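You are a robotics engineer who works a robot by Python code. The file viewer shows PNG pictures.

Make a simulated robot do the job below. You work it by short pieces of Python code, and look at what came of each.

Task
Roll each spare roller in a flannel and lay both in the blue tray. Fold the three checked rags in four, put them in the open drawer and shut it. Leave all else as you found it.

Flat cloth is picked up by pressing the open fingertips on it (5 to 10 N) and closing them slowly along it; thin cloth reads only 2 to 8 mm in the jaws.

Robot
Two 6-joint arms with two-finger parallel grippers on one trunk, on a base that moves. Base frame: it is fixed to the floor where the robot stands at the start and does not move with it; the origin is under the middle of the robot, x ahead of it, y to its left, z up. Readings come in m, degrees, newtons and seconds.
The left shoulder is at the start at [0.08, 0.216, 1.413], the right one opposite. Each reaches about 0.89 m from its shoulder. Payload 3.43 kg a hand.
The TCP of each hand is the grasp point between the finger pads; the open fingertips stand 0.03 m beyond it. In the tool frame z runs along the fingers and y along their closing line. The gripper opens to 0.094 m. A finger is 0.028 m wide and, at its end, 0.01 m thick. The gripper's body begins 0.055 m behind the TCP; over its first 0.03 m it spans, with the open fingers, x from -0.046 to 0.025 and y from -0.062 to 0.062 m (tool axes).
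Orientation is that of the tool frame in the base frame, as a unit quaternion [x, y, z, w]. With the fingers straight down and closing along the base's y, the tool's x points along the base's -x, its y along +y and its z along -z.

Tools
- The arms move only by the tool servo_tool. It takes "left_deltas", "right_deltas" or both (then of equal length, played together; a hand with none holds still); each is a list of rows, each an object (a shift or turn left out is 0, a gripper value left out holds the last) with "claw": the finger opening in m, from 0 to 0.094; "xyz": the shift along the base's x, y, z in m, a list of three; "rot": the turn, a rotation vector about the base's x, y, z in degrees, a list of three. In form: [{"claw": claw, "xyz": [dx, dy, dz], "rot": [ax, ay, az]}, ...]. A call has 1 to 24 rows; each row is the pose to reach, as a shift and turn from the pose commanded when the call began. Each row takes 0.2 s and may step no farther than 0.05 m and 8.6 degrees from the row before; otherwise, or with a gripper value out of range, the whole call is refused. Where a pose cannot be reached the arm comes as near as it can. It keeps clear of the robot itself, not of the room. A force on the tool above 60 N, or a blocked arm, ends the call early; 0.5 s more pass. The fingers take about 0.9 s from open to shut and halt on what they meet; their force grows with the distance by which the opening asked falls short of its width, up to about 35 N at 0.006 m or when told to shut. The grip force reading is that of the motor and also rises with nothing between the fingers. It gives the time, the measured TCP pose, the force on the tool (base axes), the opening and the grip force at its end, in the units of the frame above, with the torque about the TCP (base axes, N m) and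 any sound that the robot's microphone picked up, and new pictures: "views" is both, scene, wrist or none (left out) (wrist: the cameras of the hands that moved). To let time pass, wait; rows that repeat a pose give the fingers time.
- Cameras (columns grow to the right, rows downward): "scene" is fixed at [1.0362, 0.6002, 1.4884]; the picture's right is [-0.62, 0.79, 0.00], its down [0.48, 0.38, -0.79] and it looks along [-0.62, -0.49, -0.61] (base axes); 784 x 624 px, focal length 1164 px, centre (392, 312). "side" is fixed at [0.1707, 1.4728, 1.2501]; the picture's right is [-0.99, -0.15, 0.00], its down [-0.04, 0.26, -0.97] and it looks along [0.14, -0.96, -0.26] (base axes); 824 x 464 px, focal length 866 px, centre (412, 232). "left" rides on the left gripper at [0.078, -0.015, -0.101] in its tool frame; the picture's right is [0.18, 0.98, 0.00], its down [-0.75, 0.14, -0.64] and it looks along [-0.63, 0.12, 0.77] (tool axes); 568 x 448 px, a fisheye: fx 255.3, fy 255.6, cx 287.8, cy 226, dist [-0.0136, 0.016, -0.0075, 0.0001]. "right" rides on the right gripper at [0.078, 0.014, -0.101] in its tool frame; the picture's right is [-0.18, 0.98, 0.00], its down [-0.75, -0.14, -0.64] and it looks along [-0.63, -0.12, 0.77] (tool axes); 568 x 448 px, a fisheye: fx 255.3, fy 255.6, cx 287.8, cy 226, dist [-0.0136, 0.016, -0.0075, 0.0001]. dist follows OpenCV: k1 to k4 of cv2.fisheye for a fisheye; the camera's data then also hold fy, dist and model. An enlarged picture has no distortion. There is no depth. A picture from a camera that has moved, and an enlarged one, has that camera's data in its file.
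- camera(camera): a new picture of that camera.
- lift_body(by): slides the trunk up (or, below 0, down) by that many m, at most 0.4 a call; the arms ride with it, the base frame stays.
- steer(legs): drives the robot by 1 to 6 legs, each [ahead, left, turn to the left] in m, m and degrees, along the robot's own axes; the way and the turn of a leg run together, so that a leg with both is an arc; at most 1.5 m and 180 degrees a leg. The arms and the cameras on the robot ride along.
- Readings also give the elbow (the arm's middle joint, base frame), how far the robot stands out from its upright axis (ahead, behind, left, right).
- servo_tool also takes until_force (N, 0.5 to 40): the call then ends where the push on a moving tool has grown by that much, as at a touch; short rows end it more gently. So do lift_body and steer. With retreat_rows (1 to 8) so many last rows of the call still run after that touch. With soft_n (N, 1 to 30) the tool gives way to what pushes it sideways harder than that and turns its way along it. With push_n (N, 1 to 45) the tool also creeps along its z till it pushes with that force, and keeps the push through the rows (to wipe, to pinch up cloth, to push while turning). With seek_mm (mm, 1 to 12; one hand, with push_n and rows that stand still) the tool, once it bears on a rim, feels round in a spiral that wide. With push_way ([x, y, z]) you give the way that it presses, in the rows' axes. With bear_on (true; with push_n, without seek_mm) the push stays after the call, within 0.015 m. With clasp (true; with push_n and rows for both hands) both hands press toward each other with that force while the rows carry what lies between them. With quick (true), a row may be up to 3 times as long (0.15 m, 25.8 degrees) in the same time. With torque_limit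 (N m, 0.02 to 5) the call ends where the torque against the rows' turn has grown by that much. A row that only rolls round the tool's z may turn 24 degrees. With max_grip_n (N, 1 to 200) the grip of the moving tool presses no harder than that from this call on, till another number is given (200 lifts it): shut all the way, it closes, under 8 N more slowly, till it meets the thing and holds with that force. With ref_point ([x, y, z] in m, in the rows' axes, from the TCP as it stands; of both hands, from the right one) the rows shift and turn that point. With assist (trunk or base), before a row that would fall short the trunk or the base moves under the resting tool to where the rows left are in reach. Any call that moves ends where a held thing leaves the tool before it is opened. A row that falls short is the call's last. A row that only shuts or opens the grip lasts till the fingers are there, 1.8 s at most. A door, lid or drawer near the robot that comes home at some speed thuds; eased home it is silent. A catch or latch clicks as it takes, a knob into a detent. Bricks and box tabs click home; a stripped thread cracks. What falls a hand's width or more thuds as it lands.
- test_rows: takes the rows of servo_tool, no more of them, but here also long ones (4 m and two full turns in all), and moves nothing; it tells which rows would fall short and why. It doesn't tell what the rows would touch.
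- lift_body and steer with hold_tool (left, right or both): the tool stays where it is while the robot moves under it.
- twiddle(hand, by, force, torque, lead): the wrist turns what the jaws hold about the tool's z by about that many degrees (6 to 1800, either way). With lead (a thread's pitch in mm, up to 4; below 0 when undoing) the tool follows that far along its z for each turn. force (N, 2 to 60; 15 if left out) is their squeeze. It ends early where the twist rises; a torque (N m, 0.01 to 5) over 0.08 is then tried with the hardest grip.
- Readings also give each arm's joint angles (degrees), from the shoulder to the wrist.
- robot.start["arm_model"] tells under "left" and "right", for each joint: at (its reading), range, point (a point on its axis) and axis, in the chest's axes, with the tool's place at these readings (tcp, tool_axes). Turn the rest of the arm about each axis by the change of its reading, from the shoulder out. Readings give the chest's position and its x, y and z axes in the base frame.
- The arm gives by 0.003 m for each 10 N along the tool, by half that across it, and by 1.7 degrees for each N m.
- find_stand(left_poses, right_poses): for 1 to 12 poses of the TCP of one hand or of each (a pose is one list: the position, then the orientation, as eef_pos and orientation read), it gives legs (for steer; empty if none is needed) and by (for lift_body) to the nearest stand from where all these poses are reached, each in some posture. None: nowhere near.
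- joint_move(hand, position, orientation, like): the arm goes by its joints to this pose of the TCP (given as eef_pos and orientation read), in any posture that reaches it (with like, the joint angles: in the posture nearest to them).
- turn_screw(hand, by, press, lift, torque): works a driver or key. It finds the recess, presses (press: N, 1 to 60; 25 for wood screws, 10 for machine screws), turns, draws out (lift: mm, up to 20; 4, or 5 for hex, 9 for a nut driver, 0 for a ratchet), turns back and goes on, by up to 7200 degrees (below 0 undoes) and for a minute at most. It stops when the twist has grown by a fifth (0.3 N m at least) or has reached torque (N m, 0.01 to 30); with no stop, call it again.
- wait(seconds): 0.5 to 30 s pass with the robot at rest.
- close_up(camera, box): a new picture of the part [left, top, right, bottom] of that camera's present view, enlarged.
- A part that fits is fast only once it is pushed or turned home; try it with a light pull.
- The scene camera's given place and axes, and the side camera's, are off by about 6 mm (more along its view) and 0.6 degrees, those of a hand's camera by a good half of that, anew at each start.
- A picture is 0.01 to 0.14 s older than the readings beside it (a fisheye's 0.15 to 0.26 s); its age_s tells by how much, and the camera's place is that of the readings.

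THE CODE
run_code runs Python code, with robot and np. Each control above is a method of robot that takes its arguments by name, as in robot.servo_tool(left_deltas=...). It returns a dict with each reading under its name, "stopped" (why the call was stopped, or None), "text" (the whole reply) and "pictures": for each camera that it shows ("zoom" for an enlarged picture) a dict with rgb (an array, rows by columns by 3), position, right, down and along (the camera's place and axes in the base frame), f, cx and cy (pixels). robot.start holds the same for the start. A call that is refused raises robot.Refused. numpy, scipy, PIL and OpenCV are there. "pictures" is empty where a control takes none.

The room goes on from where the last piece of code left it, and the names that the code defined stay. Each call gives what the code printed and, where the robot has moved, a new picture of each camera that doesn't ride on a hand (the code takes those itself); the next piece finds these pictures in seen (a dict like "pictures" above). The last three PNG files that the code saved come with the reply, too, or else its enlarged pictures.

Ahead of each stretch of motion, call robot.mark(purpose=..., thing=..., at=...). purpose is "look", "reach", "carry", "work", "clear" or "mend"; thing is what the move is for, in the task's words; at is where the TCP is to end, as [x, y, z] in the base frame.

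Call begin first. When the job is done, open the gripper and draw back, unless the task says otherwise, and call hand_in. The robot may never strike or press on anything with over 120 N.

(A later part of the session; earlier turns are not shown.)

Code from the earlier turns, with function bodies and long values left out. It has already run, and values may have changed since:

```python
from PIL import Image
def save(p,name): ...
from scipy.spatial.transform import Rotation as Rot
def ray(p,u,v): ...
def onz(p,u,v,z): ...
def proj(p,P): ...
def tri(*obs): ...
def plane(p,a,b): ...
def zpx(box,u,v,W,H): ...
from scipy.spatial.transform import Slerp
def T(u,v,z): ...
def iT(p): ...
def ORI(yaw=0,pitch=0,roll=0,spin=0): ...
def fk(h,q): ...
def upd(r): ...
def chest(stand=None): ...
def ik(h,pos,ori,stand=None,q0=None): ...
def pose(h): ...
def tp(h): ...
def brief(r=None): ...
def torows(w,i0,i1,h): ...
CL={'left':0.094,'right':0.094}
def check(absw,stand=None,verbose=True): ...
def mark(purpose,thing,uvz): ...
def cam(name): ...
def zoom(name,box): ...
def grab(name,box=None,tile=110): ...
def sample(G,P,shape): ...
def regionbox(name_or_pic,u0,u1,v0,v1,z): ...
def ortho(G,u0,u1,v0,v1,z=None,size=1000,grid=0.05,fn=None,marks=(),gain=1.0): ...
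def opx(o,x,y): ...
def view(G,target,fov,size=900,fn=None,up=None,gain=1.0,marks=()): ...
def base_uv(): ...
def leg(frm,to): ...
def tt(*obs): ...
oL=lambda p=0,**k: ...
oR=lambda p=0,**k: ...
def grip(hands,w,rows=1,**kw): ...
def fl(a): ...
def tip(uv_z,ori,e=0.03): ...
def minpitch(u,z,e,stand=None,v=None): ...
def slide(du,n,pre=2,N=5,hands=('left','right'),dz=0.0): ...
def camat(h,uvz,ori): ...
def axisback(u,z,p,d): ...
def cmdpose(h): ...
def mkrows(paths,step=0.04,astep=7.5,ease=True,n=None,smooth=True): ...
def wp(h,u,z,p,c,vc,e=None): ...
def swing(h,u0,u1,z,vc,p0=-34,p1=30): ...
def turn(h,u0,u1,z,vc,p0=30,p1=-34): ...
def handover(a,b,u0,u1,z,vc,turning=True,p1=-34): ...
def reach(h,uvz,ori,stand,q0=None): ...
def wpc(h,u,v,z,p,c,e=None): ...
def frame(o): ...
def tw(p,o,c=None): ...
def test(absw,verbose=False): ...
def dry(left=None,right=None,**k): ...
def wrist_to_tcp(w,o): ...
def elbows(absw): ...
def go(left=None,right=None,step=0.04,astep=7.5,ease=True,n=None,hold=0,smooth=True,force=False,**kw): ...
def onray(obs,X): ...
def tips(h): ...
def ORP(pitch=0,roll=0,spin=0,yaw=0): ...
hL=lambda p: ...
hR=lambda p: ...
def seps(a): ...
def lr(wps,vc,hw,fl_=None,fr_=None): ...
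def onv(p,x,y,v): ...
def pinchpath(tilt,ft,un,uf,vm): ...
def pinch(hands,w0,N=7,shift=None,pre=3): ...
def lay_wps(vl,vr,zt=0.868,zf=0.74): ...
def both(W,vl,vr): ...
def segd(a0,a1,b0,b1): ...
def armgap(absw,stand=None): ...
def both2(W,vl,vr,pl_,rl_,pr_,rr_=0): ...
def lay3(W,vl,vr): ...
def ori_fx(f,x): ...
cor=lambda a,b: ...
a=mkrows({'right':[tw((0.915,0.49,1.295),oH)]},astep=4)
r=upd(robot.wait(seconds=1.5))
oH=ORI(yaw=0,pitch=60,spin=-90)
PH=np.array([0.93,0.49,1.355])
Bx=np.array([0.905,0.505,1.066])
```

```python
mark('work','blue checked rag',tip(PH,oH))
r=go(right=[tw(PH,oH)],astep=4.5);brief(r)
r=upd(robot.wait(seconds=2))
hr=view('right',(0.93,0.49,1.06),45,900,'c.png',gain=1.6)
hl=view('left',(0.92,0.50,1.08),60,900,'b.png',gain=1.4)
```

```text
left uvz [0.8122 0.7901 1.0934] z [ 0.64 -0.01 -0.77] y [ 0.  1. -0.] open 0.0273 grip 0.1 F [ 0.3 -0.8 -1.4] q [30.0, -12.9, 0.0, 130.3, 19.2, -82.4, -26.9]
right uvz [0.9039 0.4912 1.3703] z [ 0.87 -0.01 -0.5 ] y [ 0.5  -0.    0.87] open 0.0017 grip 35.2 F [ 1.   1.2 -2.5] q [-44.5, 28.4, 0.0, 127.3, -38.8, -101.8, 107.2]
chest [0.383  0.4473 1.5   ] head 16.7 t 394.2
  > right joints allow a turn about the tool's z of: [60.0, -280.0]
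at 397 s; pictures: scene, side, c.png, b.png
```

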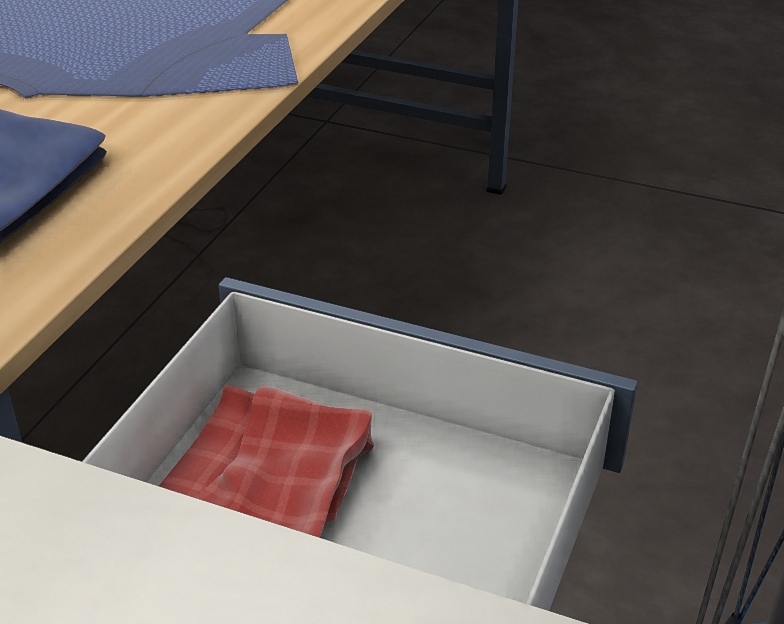

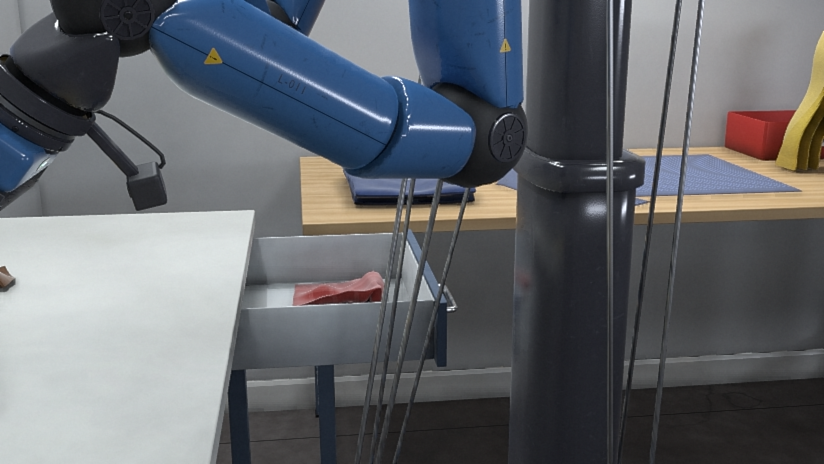

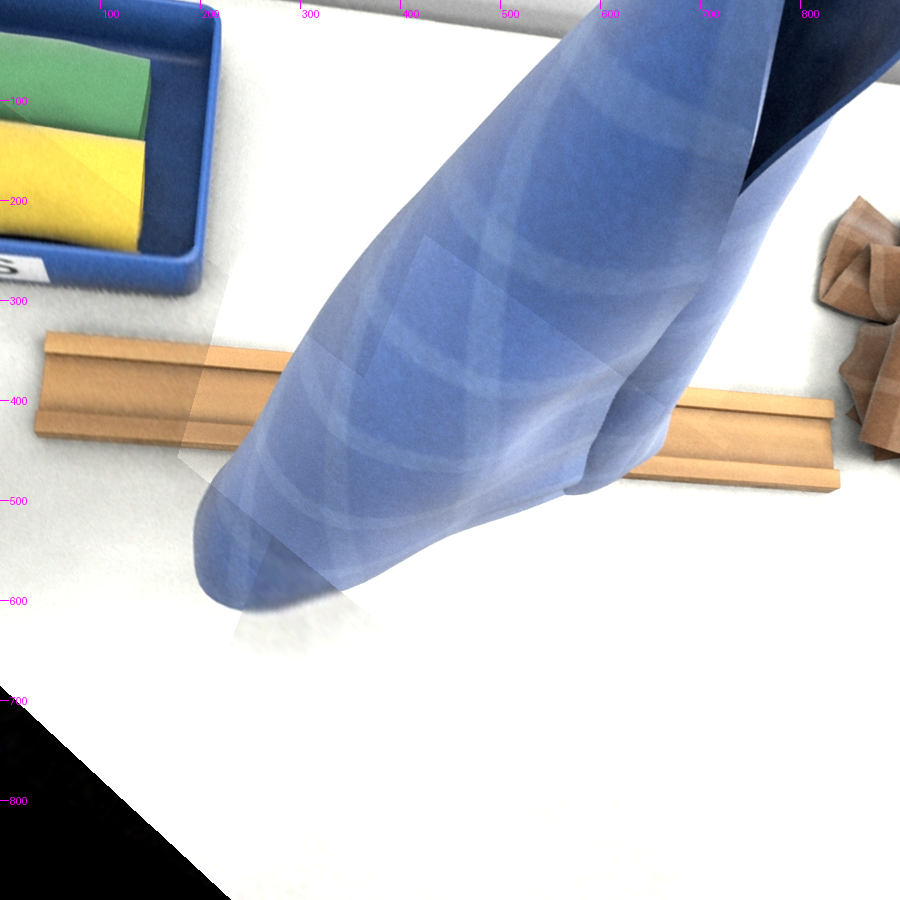

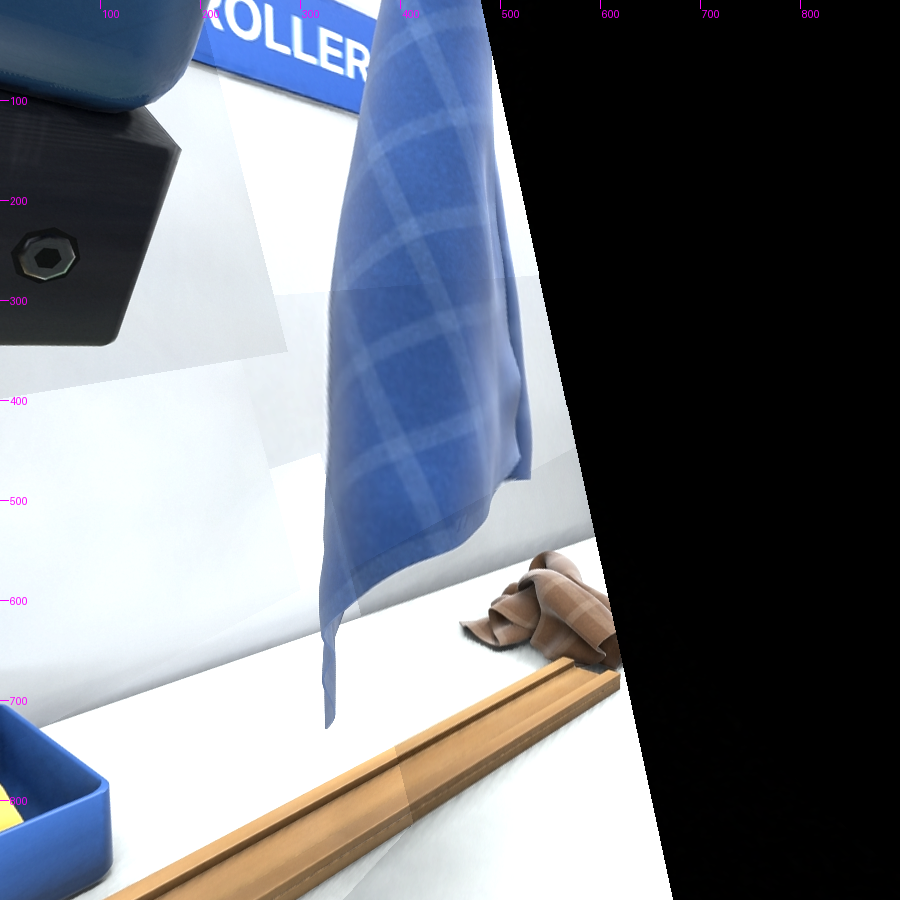

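```python
for z in (0.915,0.925,0.935): print(iT(onz(hl,328,728,z)))
PH=np.array([0.93,0.49,1.40]);oH=ORI(yaw=0,pitch=61,spin=-90)
print(ik('right',T(*tip(PH,oH)),oH))
At=iT(onz(hl,328,728,0.925))+[0,0,0.045]
oG=ORI(yaw=-52,pitch=90,spin=0);fG=frame(oG)[0]
PG=At+[0,0,0.017]+0.012*fG
pl=[tw((0.86,0.74,1.03),ORI(yaw=-25,pitch=65,spin=0),0.035),tw(PG-0.085*fG,oG,0.035)]
pr=[tw((0.93,0.49,1.385),oH),tw(PH,oH)]
a=mkrows({'left':pl,'right':pr});check(a);elbows(a);print(test(a)['text'][:300])
```

```text
[1.0102 0.4998 0.915 ]
[0.9946 0.5132 0.925 ]
[0.9791 0.5266 0.935 ]
(array([ -44.5,   34.5,    0. ,  128. ,  -39.8, -105.9,  102.8]), 0.0)
left rows 11 maxerr 0.0 bad [] qmin [  14.9  -15.8    0.    60.9   19.2  -82.4 -114.5] qmax [ 38.9   6.4   0.  130.2  99.3 -68.3 -27. ] maxdq 12.2
right rows 11 maxerr 0.0 bad [] qmin [ -44.5   28.5    0.   127.2  -39.8 -105.9  102.8] qmax [ -44.4   34.5    0.   128.   -38.7 -101.9  107.3] maxdq 0.9
left elbow radius [0.197, 0.192, 0.184, 0.18, 0.179, 0.182, 0.191, 0.204, 0.22, 0.241, 0.265, 0.282]
right elbow radius [0.238, 0.239, 0.241, 0.243, 0.245, 0.246, 0.248, 0.249, 0.251, 0.252, 0.252, 0.253]
left hand would fall short: row 3, 4, 5, 6, 7, 8 (row 3: the arm would meet the robot's body; short by 0.006 m and 3.0 degrees; another posture of the arm reaches the last pose; with assist the robot looks for a place from which the rows are in reach)
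at 397 s; pictures: scene, side
```

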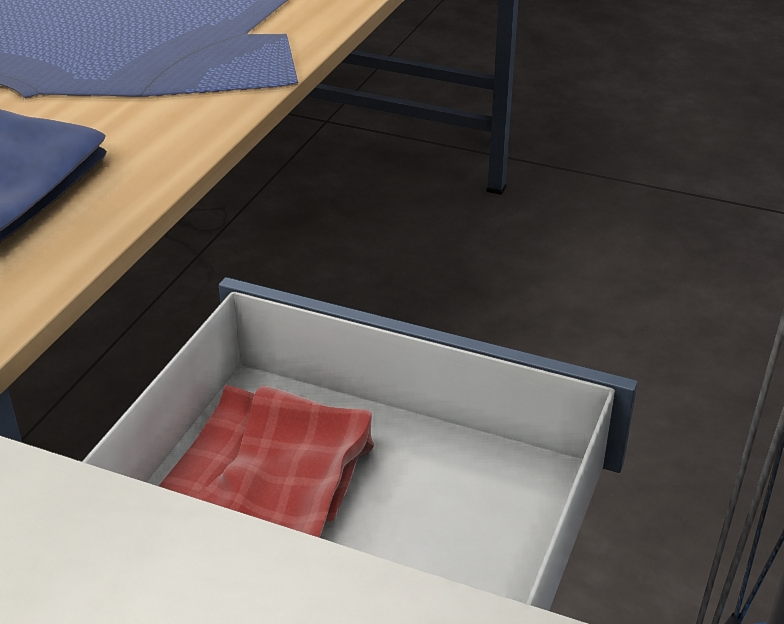

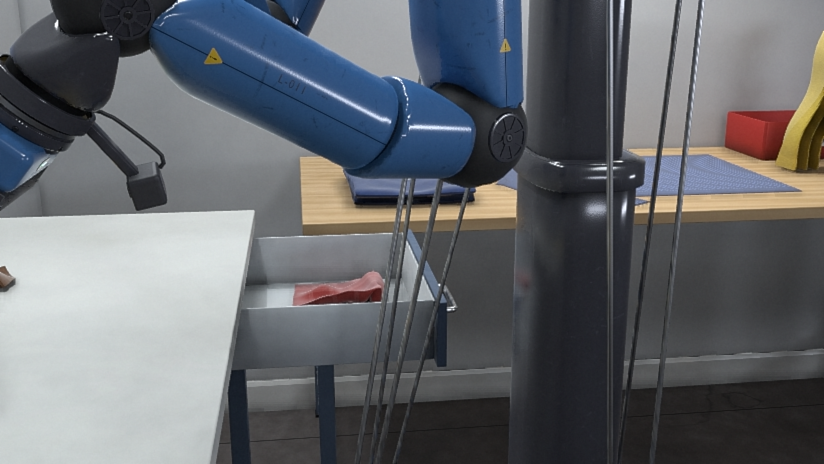

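```python
oG=ORI(yaw=-42,pitch=90,spin=0);fG=frame(oG)[0]
P0=np.array([0.895,0.603,0.995])
mark('reach','blue checked rag',tip(P0+0.09*fG,oG))
pl=[tw((0.885,0.73,1.035),ORI(yaw=-17,pitch=60,spin=0),0.035),tw(P0,oG,0.035)]
r=go(left=pl,right=pr);brief(r)
hl2=view('left',(0.96,0.54,1.03),70,1000,'b.png',gain=1.4)
hr2=view('right',(0.93,0.52,1.06),50,900,'c.png',gain=1.6)
```

```text
left uvz [0.872  0.6229 0.9949] z [ 0.75 -0.67  0.  ] y [ 0.67  0.75 -0.  ] open 0.0354 grip 0.1 F [ 2.5 -0.3 -2.2] q [20.3, -7.8, 0.0, 78.3, 100.0, -64.0, -111.8]
right uvz [0.9042 0.4893 1.4143] z [ 0.87  0.   -0.49] y [0.49 0.   0.87] open 0.0017 grip 35.2 F [ 0.2  1.2 -2.9] q [-44.2, 34.5, 0.0, 128.1, -39.4, -106.2, 102.5]
chest [0.3833 0.4471 1.4999] head 16.7 t 399.9
  > left joints allow a turn about the tool's z of: [60.0, -280.0]
  > right joints allow a turn about the tool's z of: [70.0, -270.0]
at 401 s; pictures: scene, side, b.png, c.png
```

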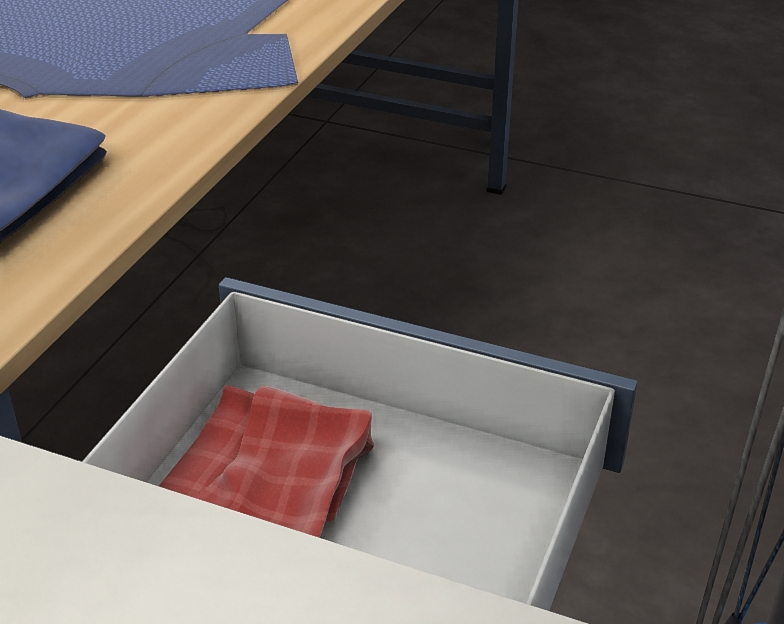

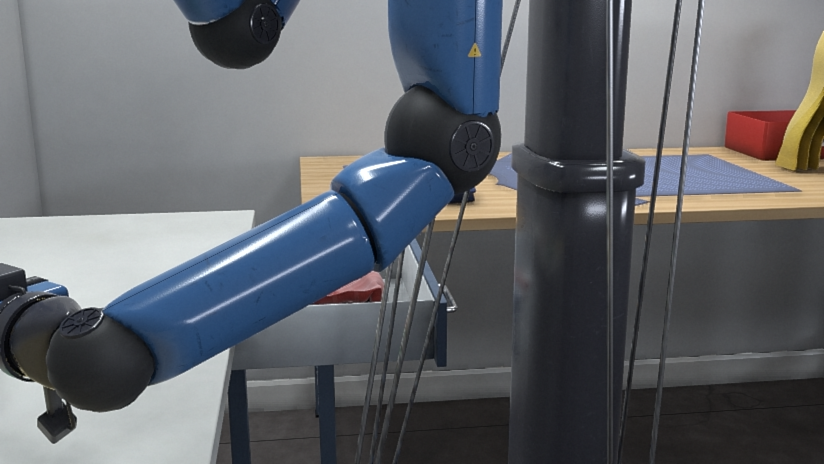

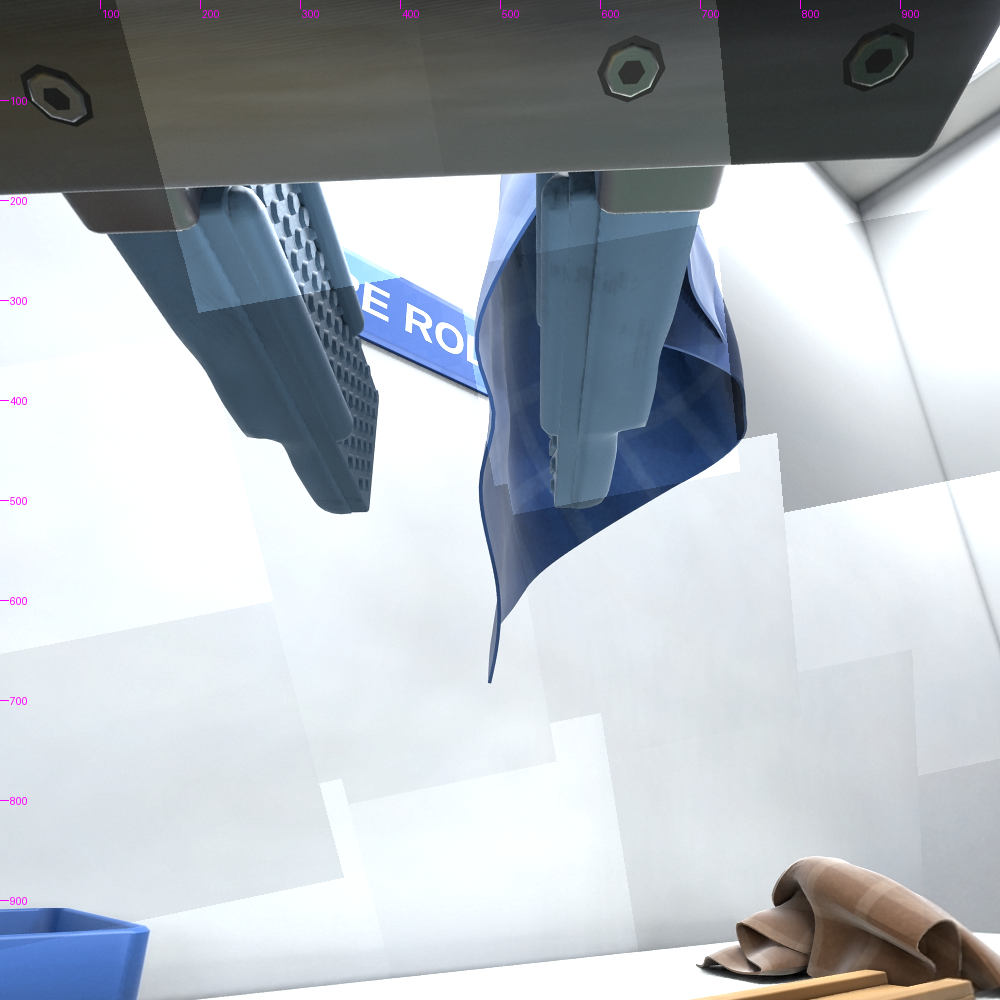

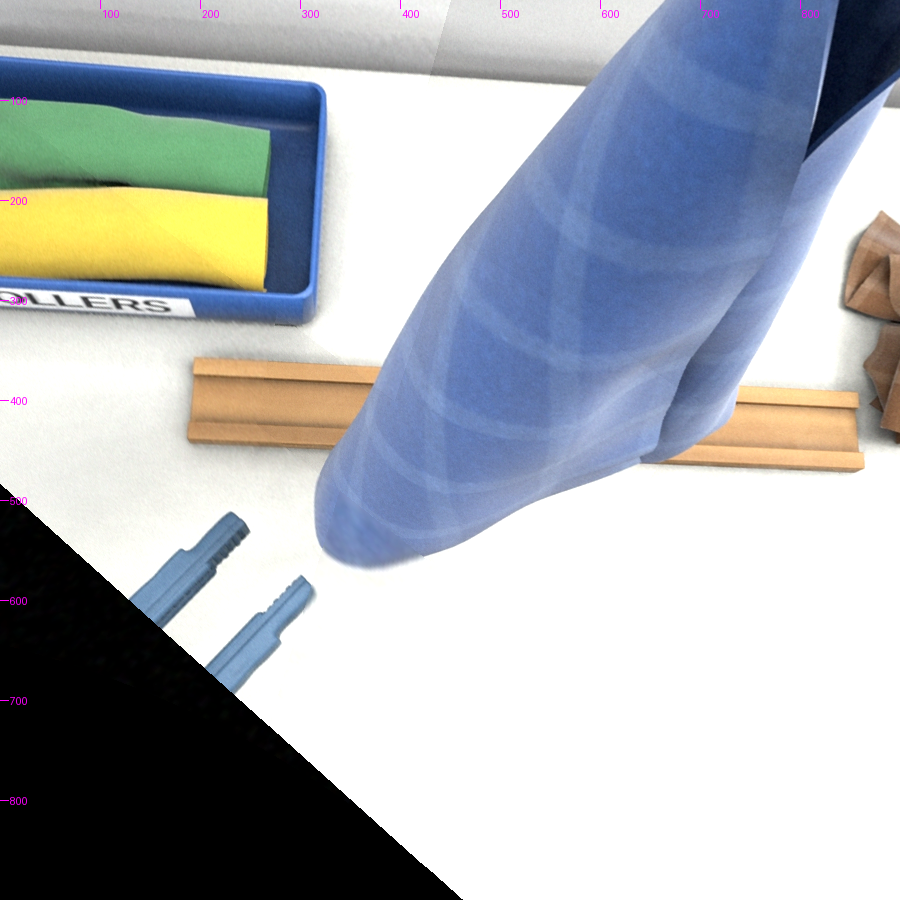

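```python
hl_s=dict(hl);hl_s['position']=hl['position']+T(0.0003,-0.0019,0.044)
At,e=tt((hl_s,328,728),(hl2,490,683));print(At,e)
p,o=pose('left');tipc=p+o.apply([0.013,0,0.03]);print(proj(hl2,tipc),'seen (462,510)')
print('edge pt',iT(onz(hl2,498,610,At[2]+0.02)))
```

```text
[0.9878 0.5198 0.9742] [0.0018 0.0018]
[[462.5168 509.7939]] seen (462,510)
edge pt [0.9704 0.5325 0.9942]
at 401 s; pictures: none, as the robot has not moved
```

```python
PG=At+[0,0,0.016]+0.010*fG+[-0.001,-0.001,0]
mark('reach','blue checked rag',tip(PG,oG))
r=go(left=[tw((P0+PG)/2,oG,0.03),tw(PG,oG,0.024)],step=0.03)
k=view('left',At+[0,0,0.02],45,700,'a.png',gain=1.4)
r=grip('left',0.0);brief(r)
k=view('left',At+[0,0,0.02],45,700,'b.png',gain=1.4)
```

```text
left uvz [0.9717 0.5328 0.9903] z [ 0.74 -0.67 -0.  ] y [0.67 0.74 0.  ] open 0.0061 grip 35.2 F [ 1.9 -0.1 -1.4] q [0.9, 6.4, 0.0, 61.8, 111.0, -47.5, -120.1]
right uvz [0.9042 0.4893 1.4143] z [ 0.87  0.   -0.49] y [0.49 0.   0.87] open 0.0017 grip 35.0 F [ 0.8  1.  -2.1] q [-44.2, 34.5, 0.0, 128.1, -39.4, -106.2, 102.5]
chest [0.3832 0.4472 1.4999] head 16.7 t 406.1
  > left joints allow a turn about the tool's z of: [50.0, -290.0]
at 409 s; pictures: scene, side, a.png, b.png
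```

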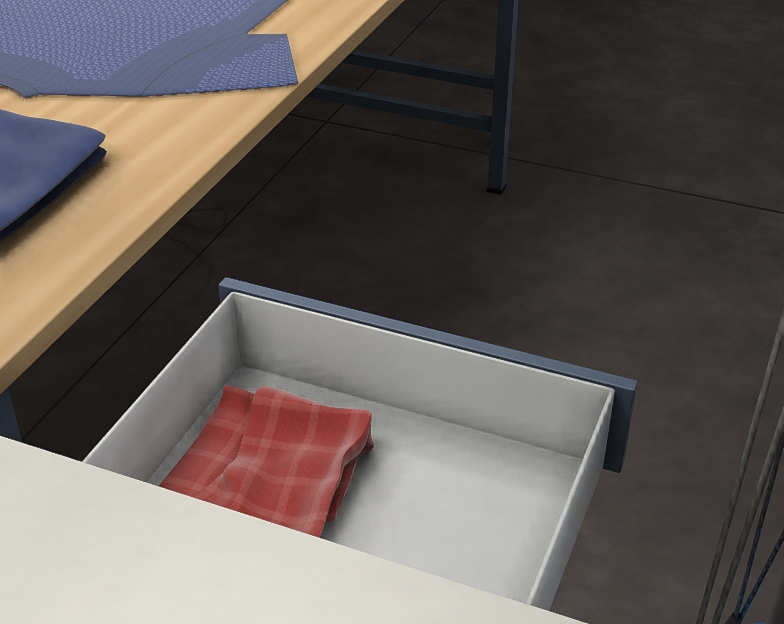

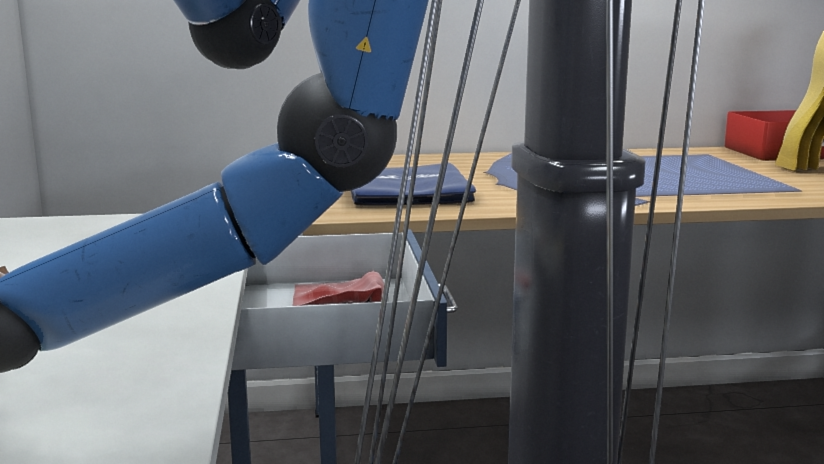

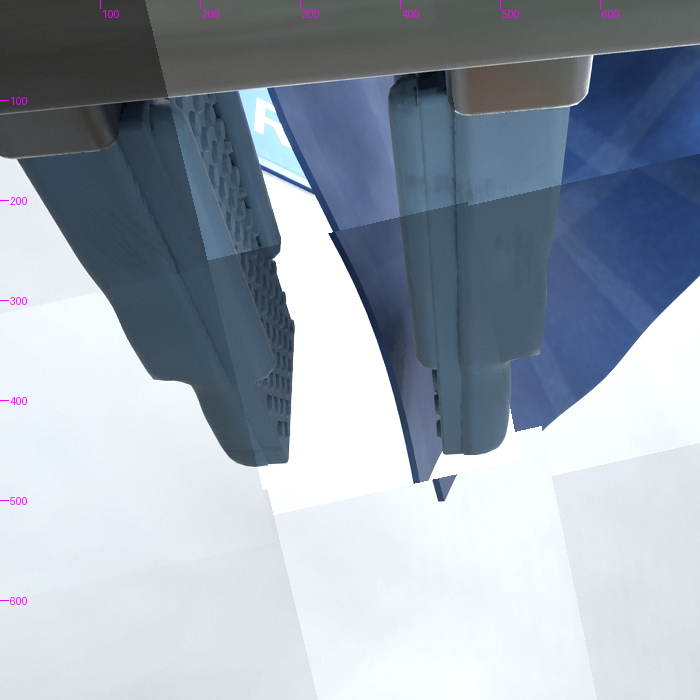

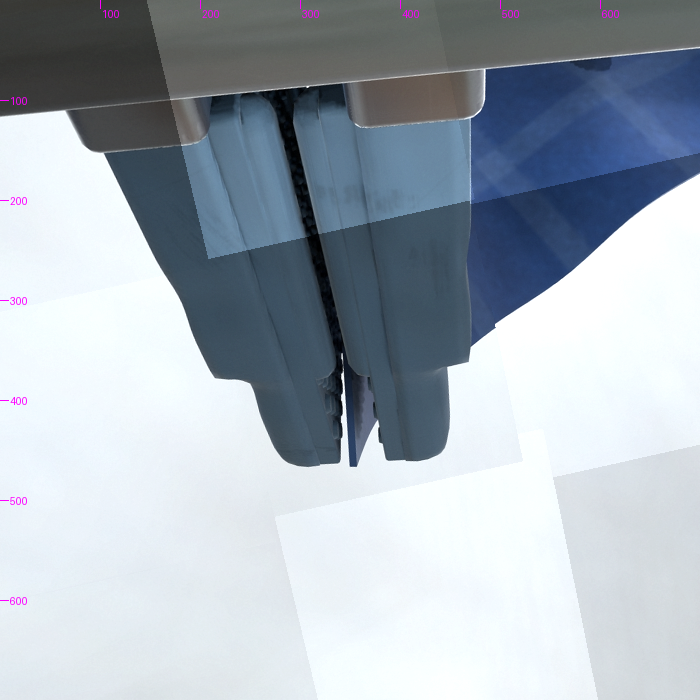

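```python
r=upd(robot.wait(seconds=0.5));brief(r)
k=view('left',At+[0,0,0.02],25,700,'a.png',gain=1.8)
k2=view('right',At+[0,0,0.02],20,700,'b.png',gain=1.6)
```

```text
left uvz [0.9717 0.5328 0.9903] z [ 0.74 -0.67 -0.  ] y [0.67 0.74 0.  ] open 0.0061 grip 35.1 F [ 2.  -0.3 -1.4] q [0.9, 6.4, 0.0, 61.8, 111.0, -47.5, -120.1]
right uvz [0.9042 0.4893 1.4143] z [ 0.87  0.   -0.49] y [0.49 0.   0.87] open 0.0017 grip 35.1 F [ 0.8  1.  -2.2] q [-44.2, 34.5, 0.0, 128.1, -39.4, -106.2, 102.5]
chest [0.3833 0.4471 1.4999] head 16.7 t 409.1
at 411 s; pictures: scene, side, a.png, b.png
```

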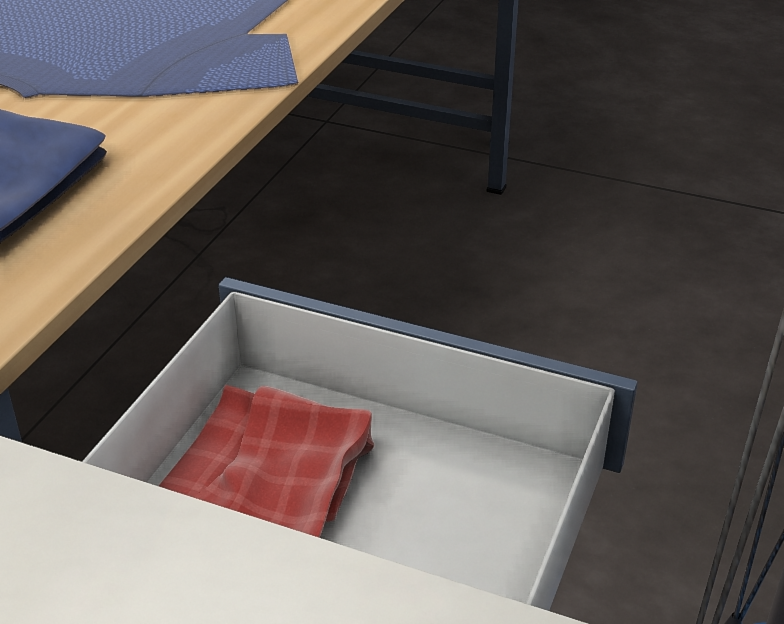

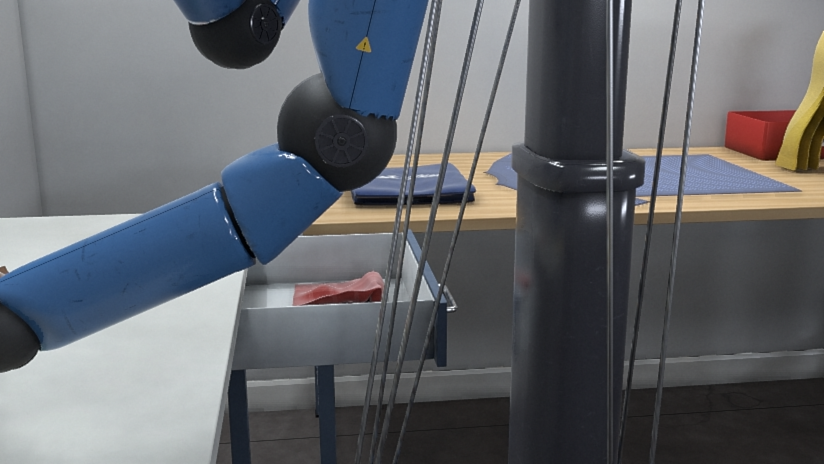

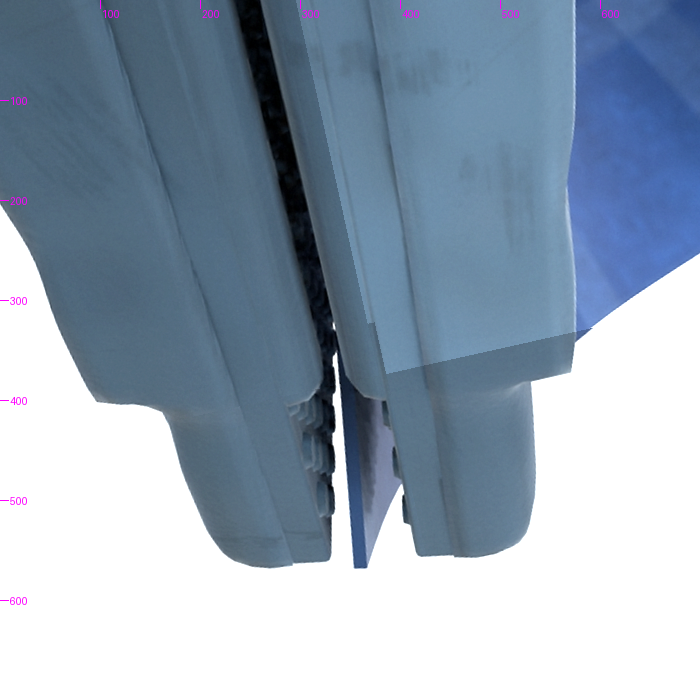

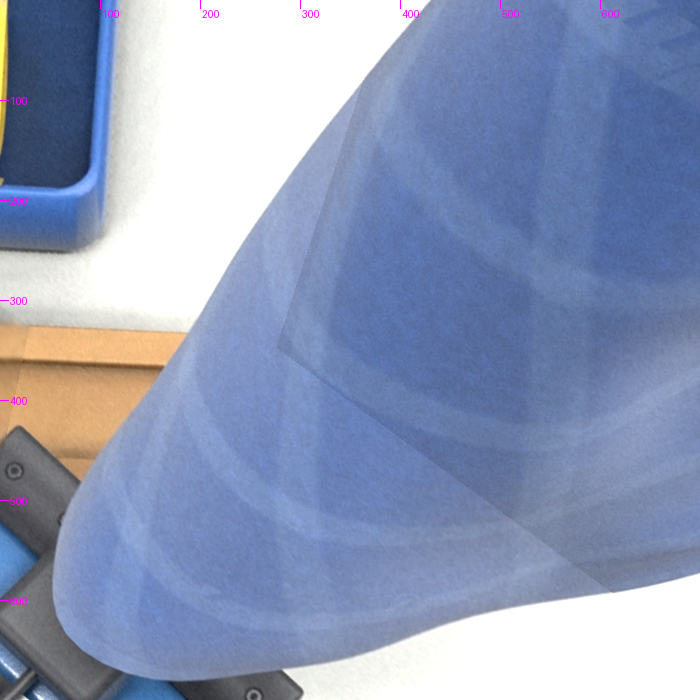

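```python
r=upd(robot.servo_tool(left_deltas=[{'claw':0.004},{'claw':0.0},{'claw':0.0}],max_grip_n=200));CL['left']=0.0;brief(r)
k=view('left',At+[0,0,0.02],25,600,'a.png',gain=1.8)
```

```text
left uvz [0.9713 0.5325 0.9907] z [ 0.74 -0.67 -0.  ] y [0.67 0.74 0.  ] open 0.0061 grip 35.1 F [ 2.1 -0.1 -1.5] q [0.9, 6.3, 0.0, 62.1, 110.9, -47.4, -119.9]
right uvz [0.9042 0.4893 1.4143] z [ 0.87  0.   -0.49] y [0.49 0.   0.87] open 0.0017 grip 35.1 F [ 0.8  1.2 -2.2] q [-44.2, 34.5, 0.0, 128.1, -39.4, -106.2, 102.5]
chest [0.3833 0.4471 1.4999] head 16.7 t 411.6
  > left joints allow a turn about the tool's z of: [50.0, -290.0]
at 412 s; pictures: scene, side, a.png
```

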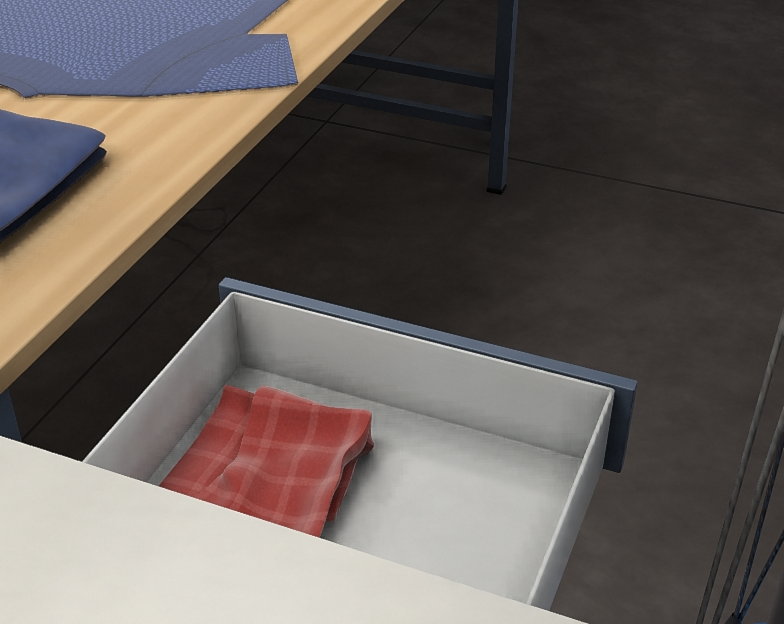

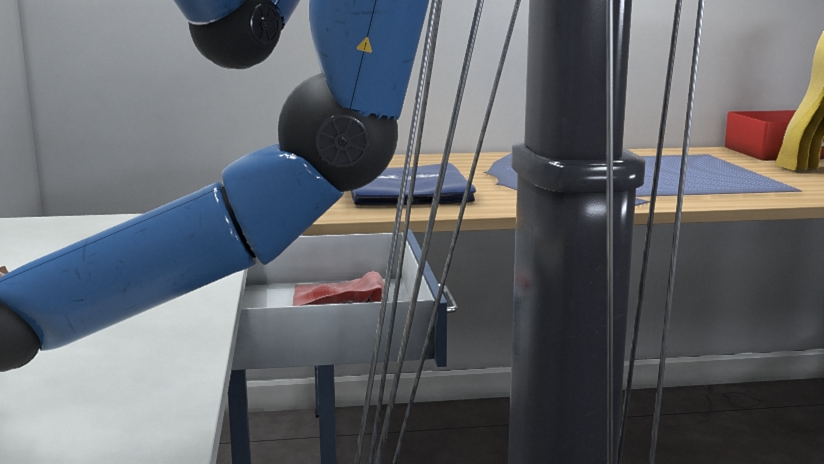

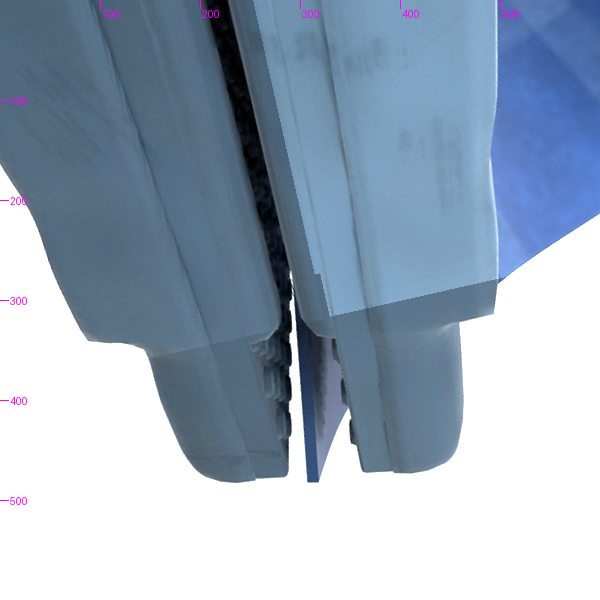

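```python
mark('work','blue checked rag',(0.90,0.69,1.15))
oLe=ORI(pitch=27,roll=0,spin=-90);sl=Slerp([0,1],Rot.concatenate([oG,oLe]))
pl=[];pr=[]
for t,Lh in((0.25,0.193),(0.5,0.19),(0.75,0.191),(1.0,0.194)):
    ph=np.radians(90*t);M=np.array([0.962,0.50,1.195])*(1-t)+np.array([0.915,0.50,1.125])*t
    d=np.array([0.16*(1-t),np.sin(ph),-np.cos(ph)]);d*=Lh/np.linalg.norm(d)
    pl.append(tw(M+d,sl(t)));pr.append(tw(M-d,ORI(pitch=61-34*t**1.5,roll=22*t,spin=-90+180*t)))
a=mkrows({'left':pl,'right':pr},astep=7);check(a);elbows(a);print(seps(a));print(test(a)['text'][:300] if len(a['left'])<26 else len(a['left']))
```

```text
left rows 26 maxerr 0.0 bad [] qmin [   0.9    0.6    0.    61.9    2.4 -105.7 -120. ] qmax [ 15.1   8.3   0.  124.3 111.  -47.5 -87.3] maxdq 7.4
right rows 26 maxerr 0.0 bad [] qmin [ -44.2    6.4    0.   123.5  -39.4 -108.1  -76.4] qmax [   1.    34.5    0.   139.9   20.2 -100.6  102.6] maxdq 7.7
left elbow radius [0.267, 0.266, 0.263, 0.26, 0.258, 0.257, 0.255, 0.255, 0.254, 0.255, 0.255, 0.256, 0.256, 0.258, 0.259, 0.26, 0.263, 0.264, 0.266, 0.268, 0.27, 0.271, 0.273, 0.275, 0.277, 0.279, 0.279]
right elbow radius [0.254, 0.254, 0.256, 0.258, 0.259, 0.26, 0.262, 0.264, 0.266, 0.268, 0.27, 0.271, 0.272, 0.273, 0.273, 0.273, 0.273, 0.272, 0.272, 0.271, 0.27, 0.269, 0.268, 0.268, 0.268, 0.267, 0.268]
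[0.415 0.412 0.406 0.4   0.395 0.391 0.388 0.385 0.382 0.381 0.38  0.38  0.38  0.38  0.38  0.38  0.381 0.382 0.382 0.382 0.381 0.381 0.381 0.383
 0.385 0.387 0.388]
27
at 412 s; pictures: none, as the robot has not moved
```

```python
r=go(left=pl,right=pr,astep=7);brief(r)
ims=[cam(n)['rgb'] for n in('left','right')]
Image.fromarray(np.hstack(ims)).resize((1704,672)).save('a.png')
k=view('left',(0.915,0.52,0.98),55,800,'b.png',gain=1.4)
k2=view('right',(0.915,0.48,0.98),55,800,'c.png',gain=1.5)
```

```text
left uvz [0.9011 0.694  1.1513] z [ 0.46  0.   -0.89] y [0.89 0.   0.46] open 0.0061 grip 34.7 F [ 0.5 -0.6 -2.1] q [4.8, 8.1, 0.0, 124.5, 2.3, -105.3, -93.8]
right uvz [0.9013 0.2963 1.1496] z [ 0.45  0.33 -0.83] y [-0.89  0.17 -0.42] open 0.0017 grip 35.3 F [0.9 1.2 0.1] q [0.9, 6.5, 0.0, 123.4, 20.1, -101.1, -76.1]
chest [0.3833 0.4468 1.4999] head 16.7 t 418.4
  > left joints allow a turn about the tool's z of: [70.0, -260.0]
  > right joints allow a turn about the tool's z of: [240.0, -90.0]
at 426 s; pictures: scene, side, a.png, b.png, c.png
```

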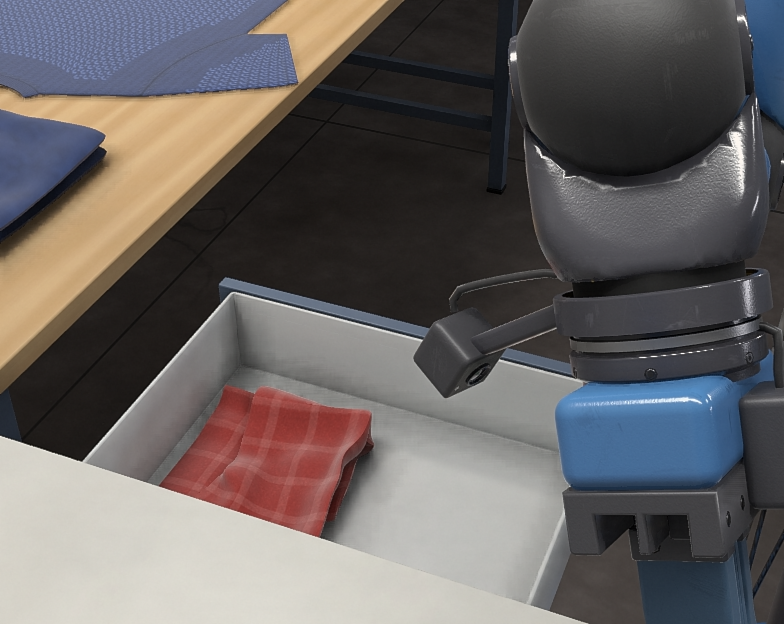

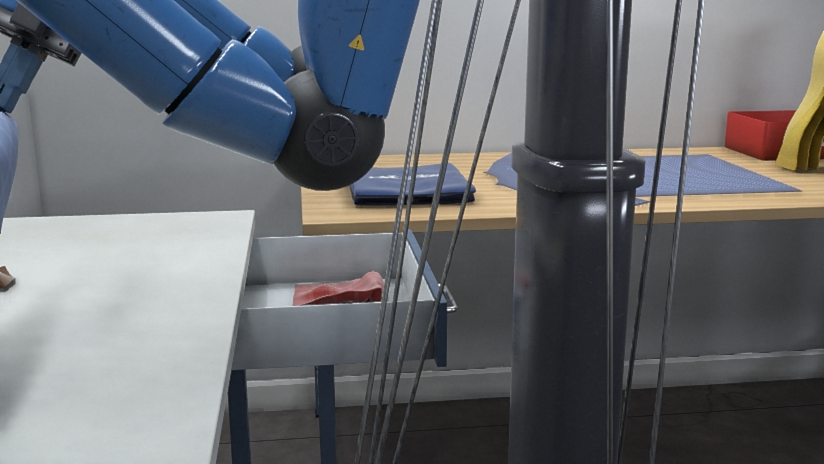

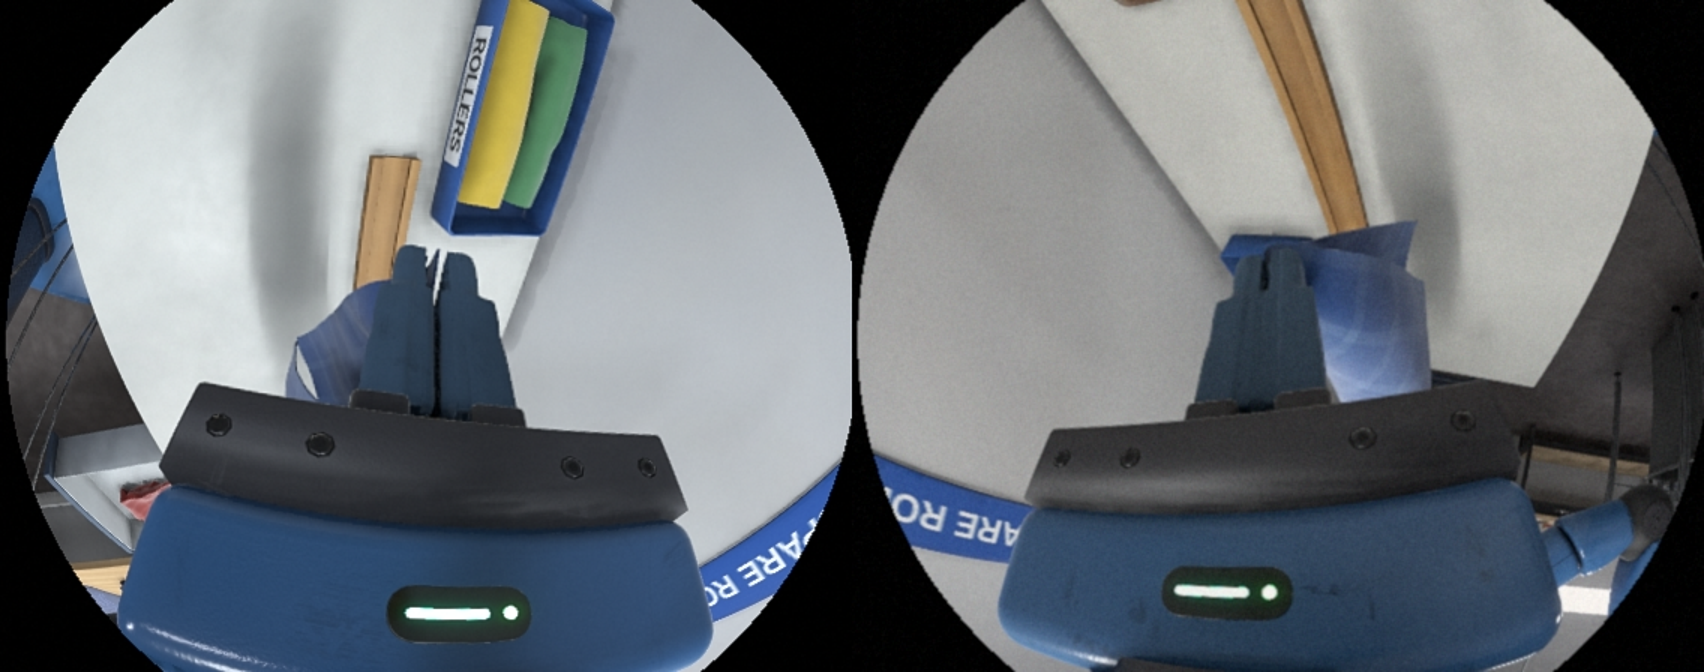

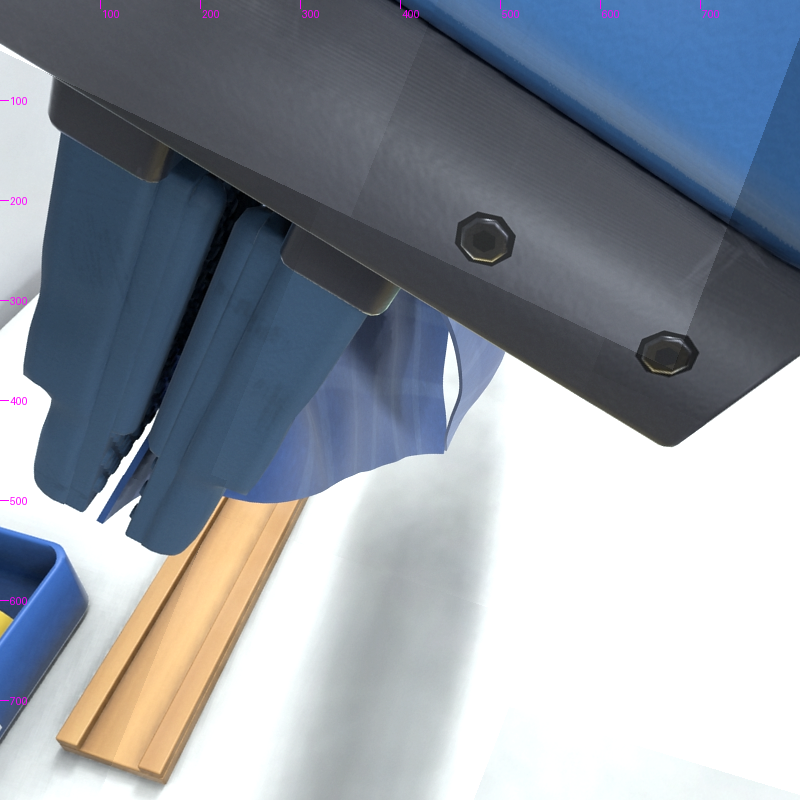

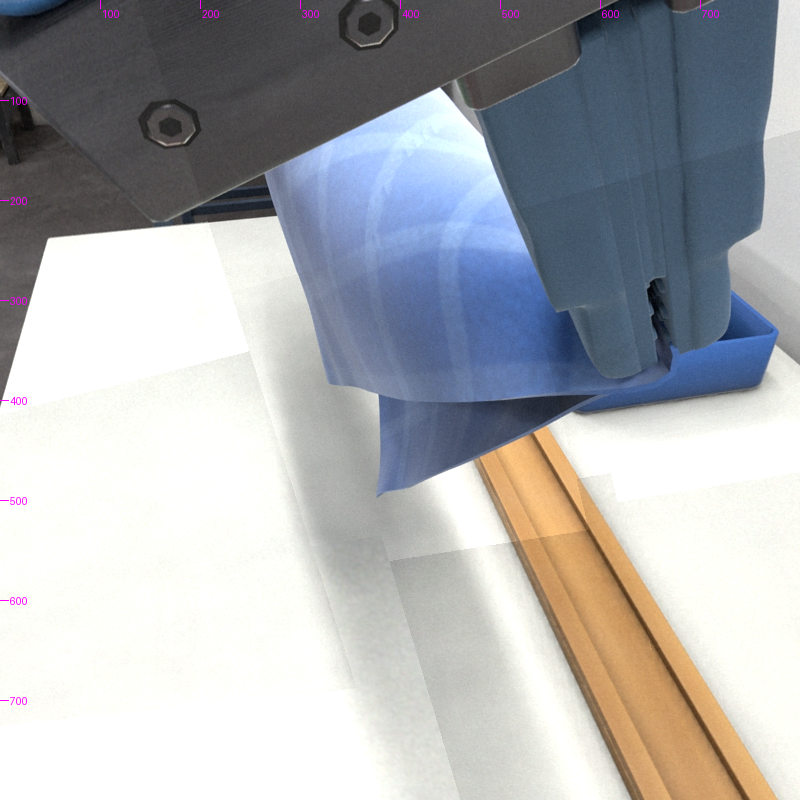

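```python
Fp,e=tt((k,443,453),(k2,380,495));print(Fp,e)
Lh=1.125-Fp[2];print(Lh)
zt=0.85+Lh
mark('work','blue checked rag',(0.72,0.69,0.93))
Wl=[(0.915,zt-0.004,26),(0.85,zt-0.055,22),(0.775,zt-0.135,16),(0.715,0.90,10)]
pl=[tw((u,0.692,z),ORI(pitch=p,spin=-90)) for u,z,p in Wl]
pr=[tw((u,0.308,z),ORI(pitch=p,roll=22,spin=90)) for u,z,p in Wl]
a=mkrows({'left':pl,'right':pr},step=0.03);elbows(a);print(test(a)['text'][:300])
```

```text
[0.9025 0.4871 0.9125] [0.0032 0.0032]
0.21245768880339078
left elbow radius [0.279, 0.273, 0.264, 0.259, 0.248, 0.234, 0.224, 0.218, 0.213, 0.209, 0.206, 0.204, 0.203]
right elbow radius [0.268, 0.263, 0.256, 0.251, 0.242, 0.231, 0.223, 0.219, 0.216, 0.213, 0.212, 0.212, 0.212]
every row is in reach
at 426 s; pictures: scene, side
```

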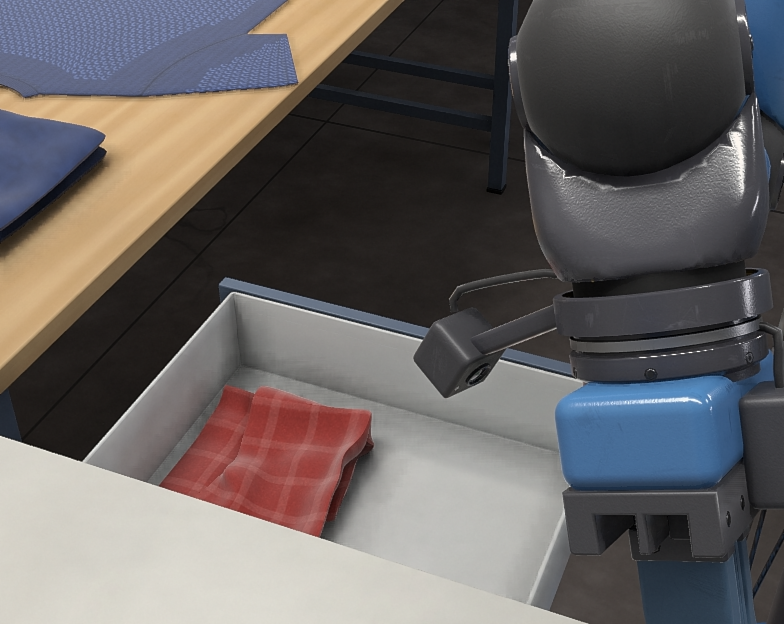

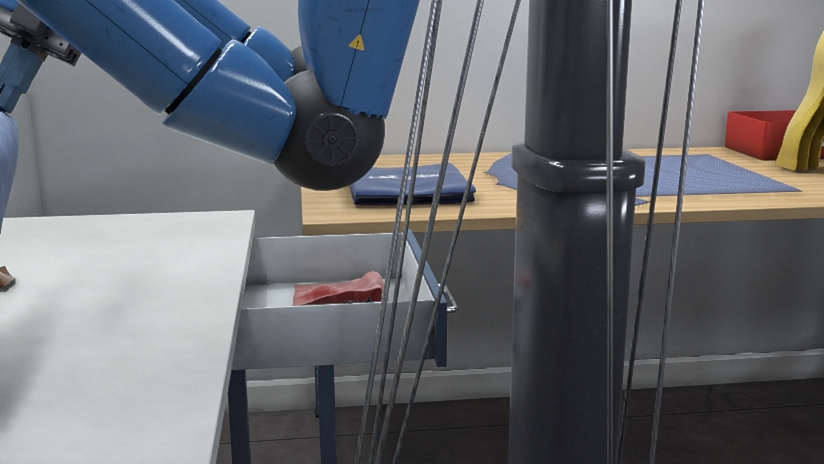

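```python
Wl=[(0.935,zt+0.008,27),(0.885,zt-0.01,25),(0.838,zt-0.05,21),(0.775,zt-0.122,16),(0.715,0.895,10)]
pl=[tw((u,0.692,z),ORI(pitch=p,spin=-90)) for u,z,p in Wl]
pr=[tw((u,0.308,z),ORI(pitch=p,roll=22,spin=90)) for u,z,p in Wl]
r=go(left=pl,right=pr,step=0.028);brief(r)
oA=ortho('left',0.66,1.0,0.34,0.74,fn='a.png',gain=1.2,grid=0.02)
c=view('side',(0.80,0.5,0.87),20,900,'c.png',gain=1.2)
oB=ortho('right',0.66,1.0,0.26,0.66,fn='b.png',gain=1.3,grid=0.02)
```

```text
left uvz [0.7092 0.6925 0.9249] z [ 0.17 -0.   -0.98] y [ 0.98 -0.    0.17] open 0.0061 grip 35.4 F [-0.  -0.4  0.7] q [7.9, -22.6, 0.0, 114.9, 1.7, -82.3, -98.3]
right uvz [0.7089 0.2972 0.923 ] z [ 0.17  0.37 -0.91] y [-0.99  0.07 -0.16] open 0.0017 grip 35.1 F [ 0.8  2.4 -1.8] q [3.1, -22.9, 0.0, 112.1, 22.5, -80.4, -92.8]
chest [0.3826 0.447  1.5   ] head 16.7 t 428.8
  > left joints allow a turn about the tool's z of: [70.0, -270.0]
  > right joints allow a turn about the tool's z of: [260.0, -80.0]
at 429 s; pictures: scene, side, a.png, c.png, b.png
```

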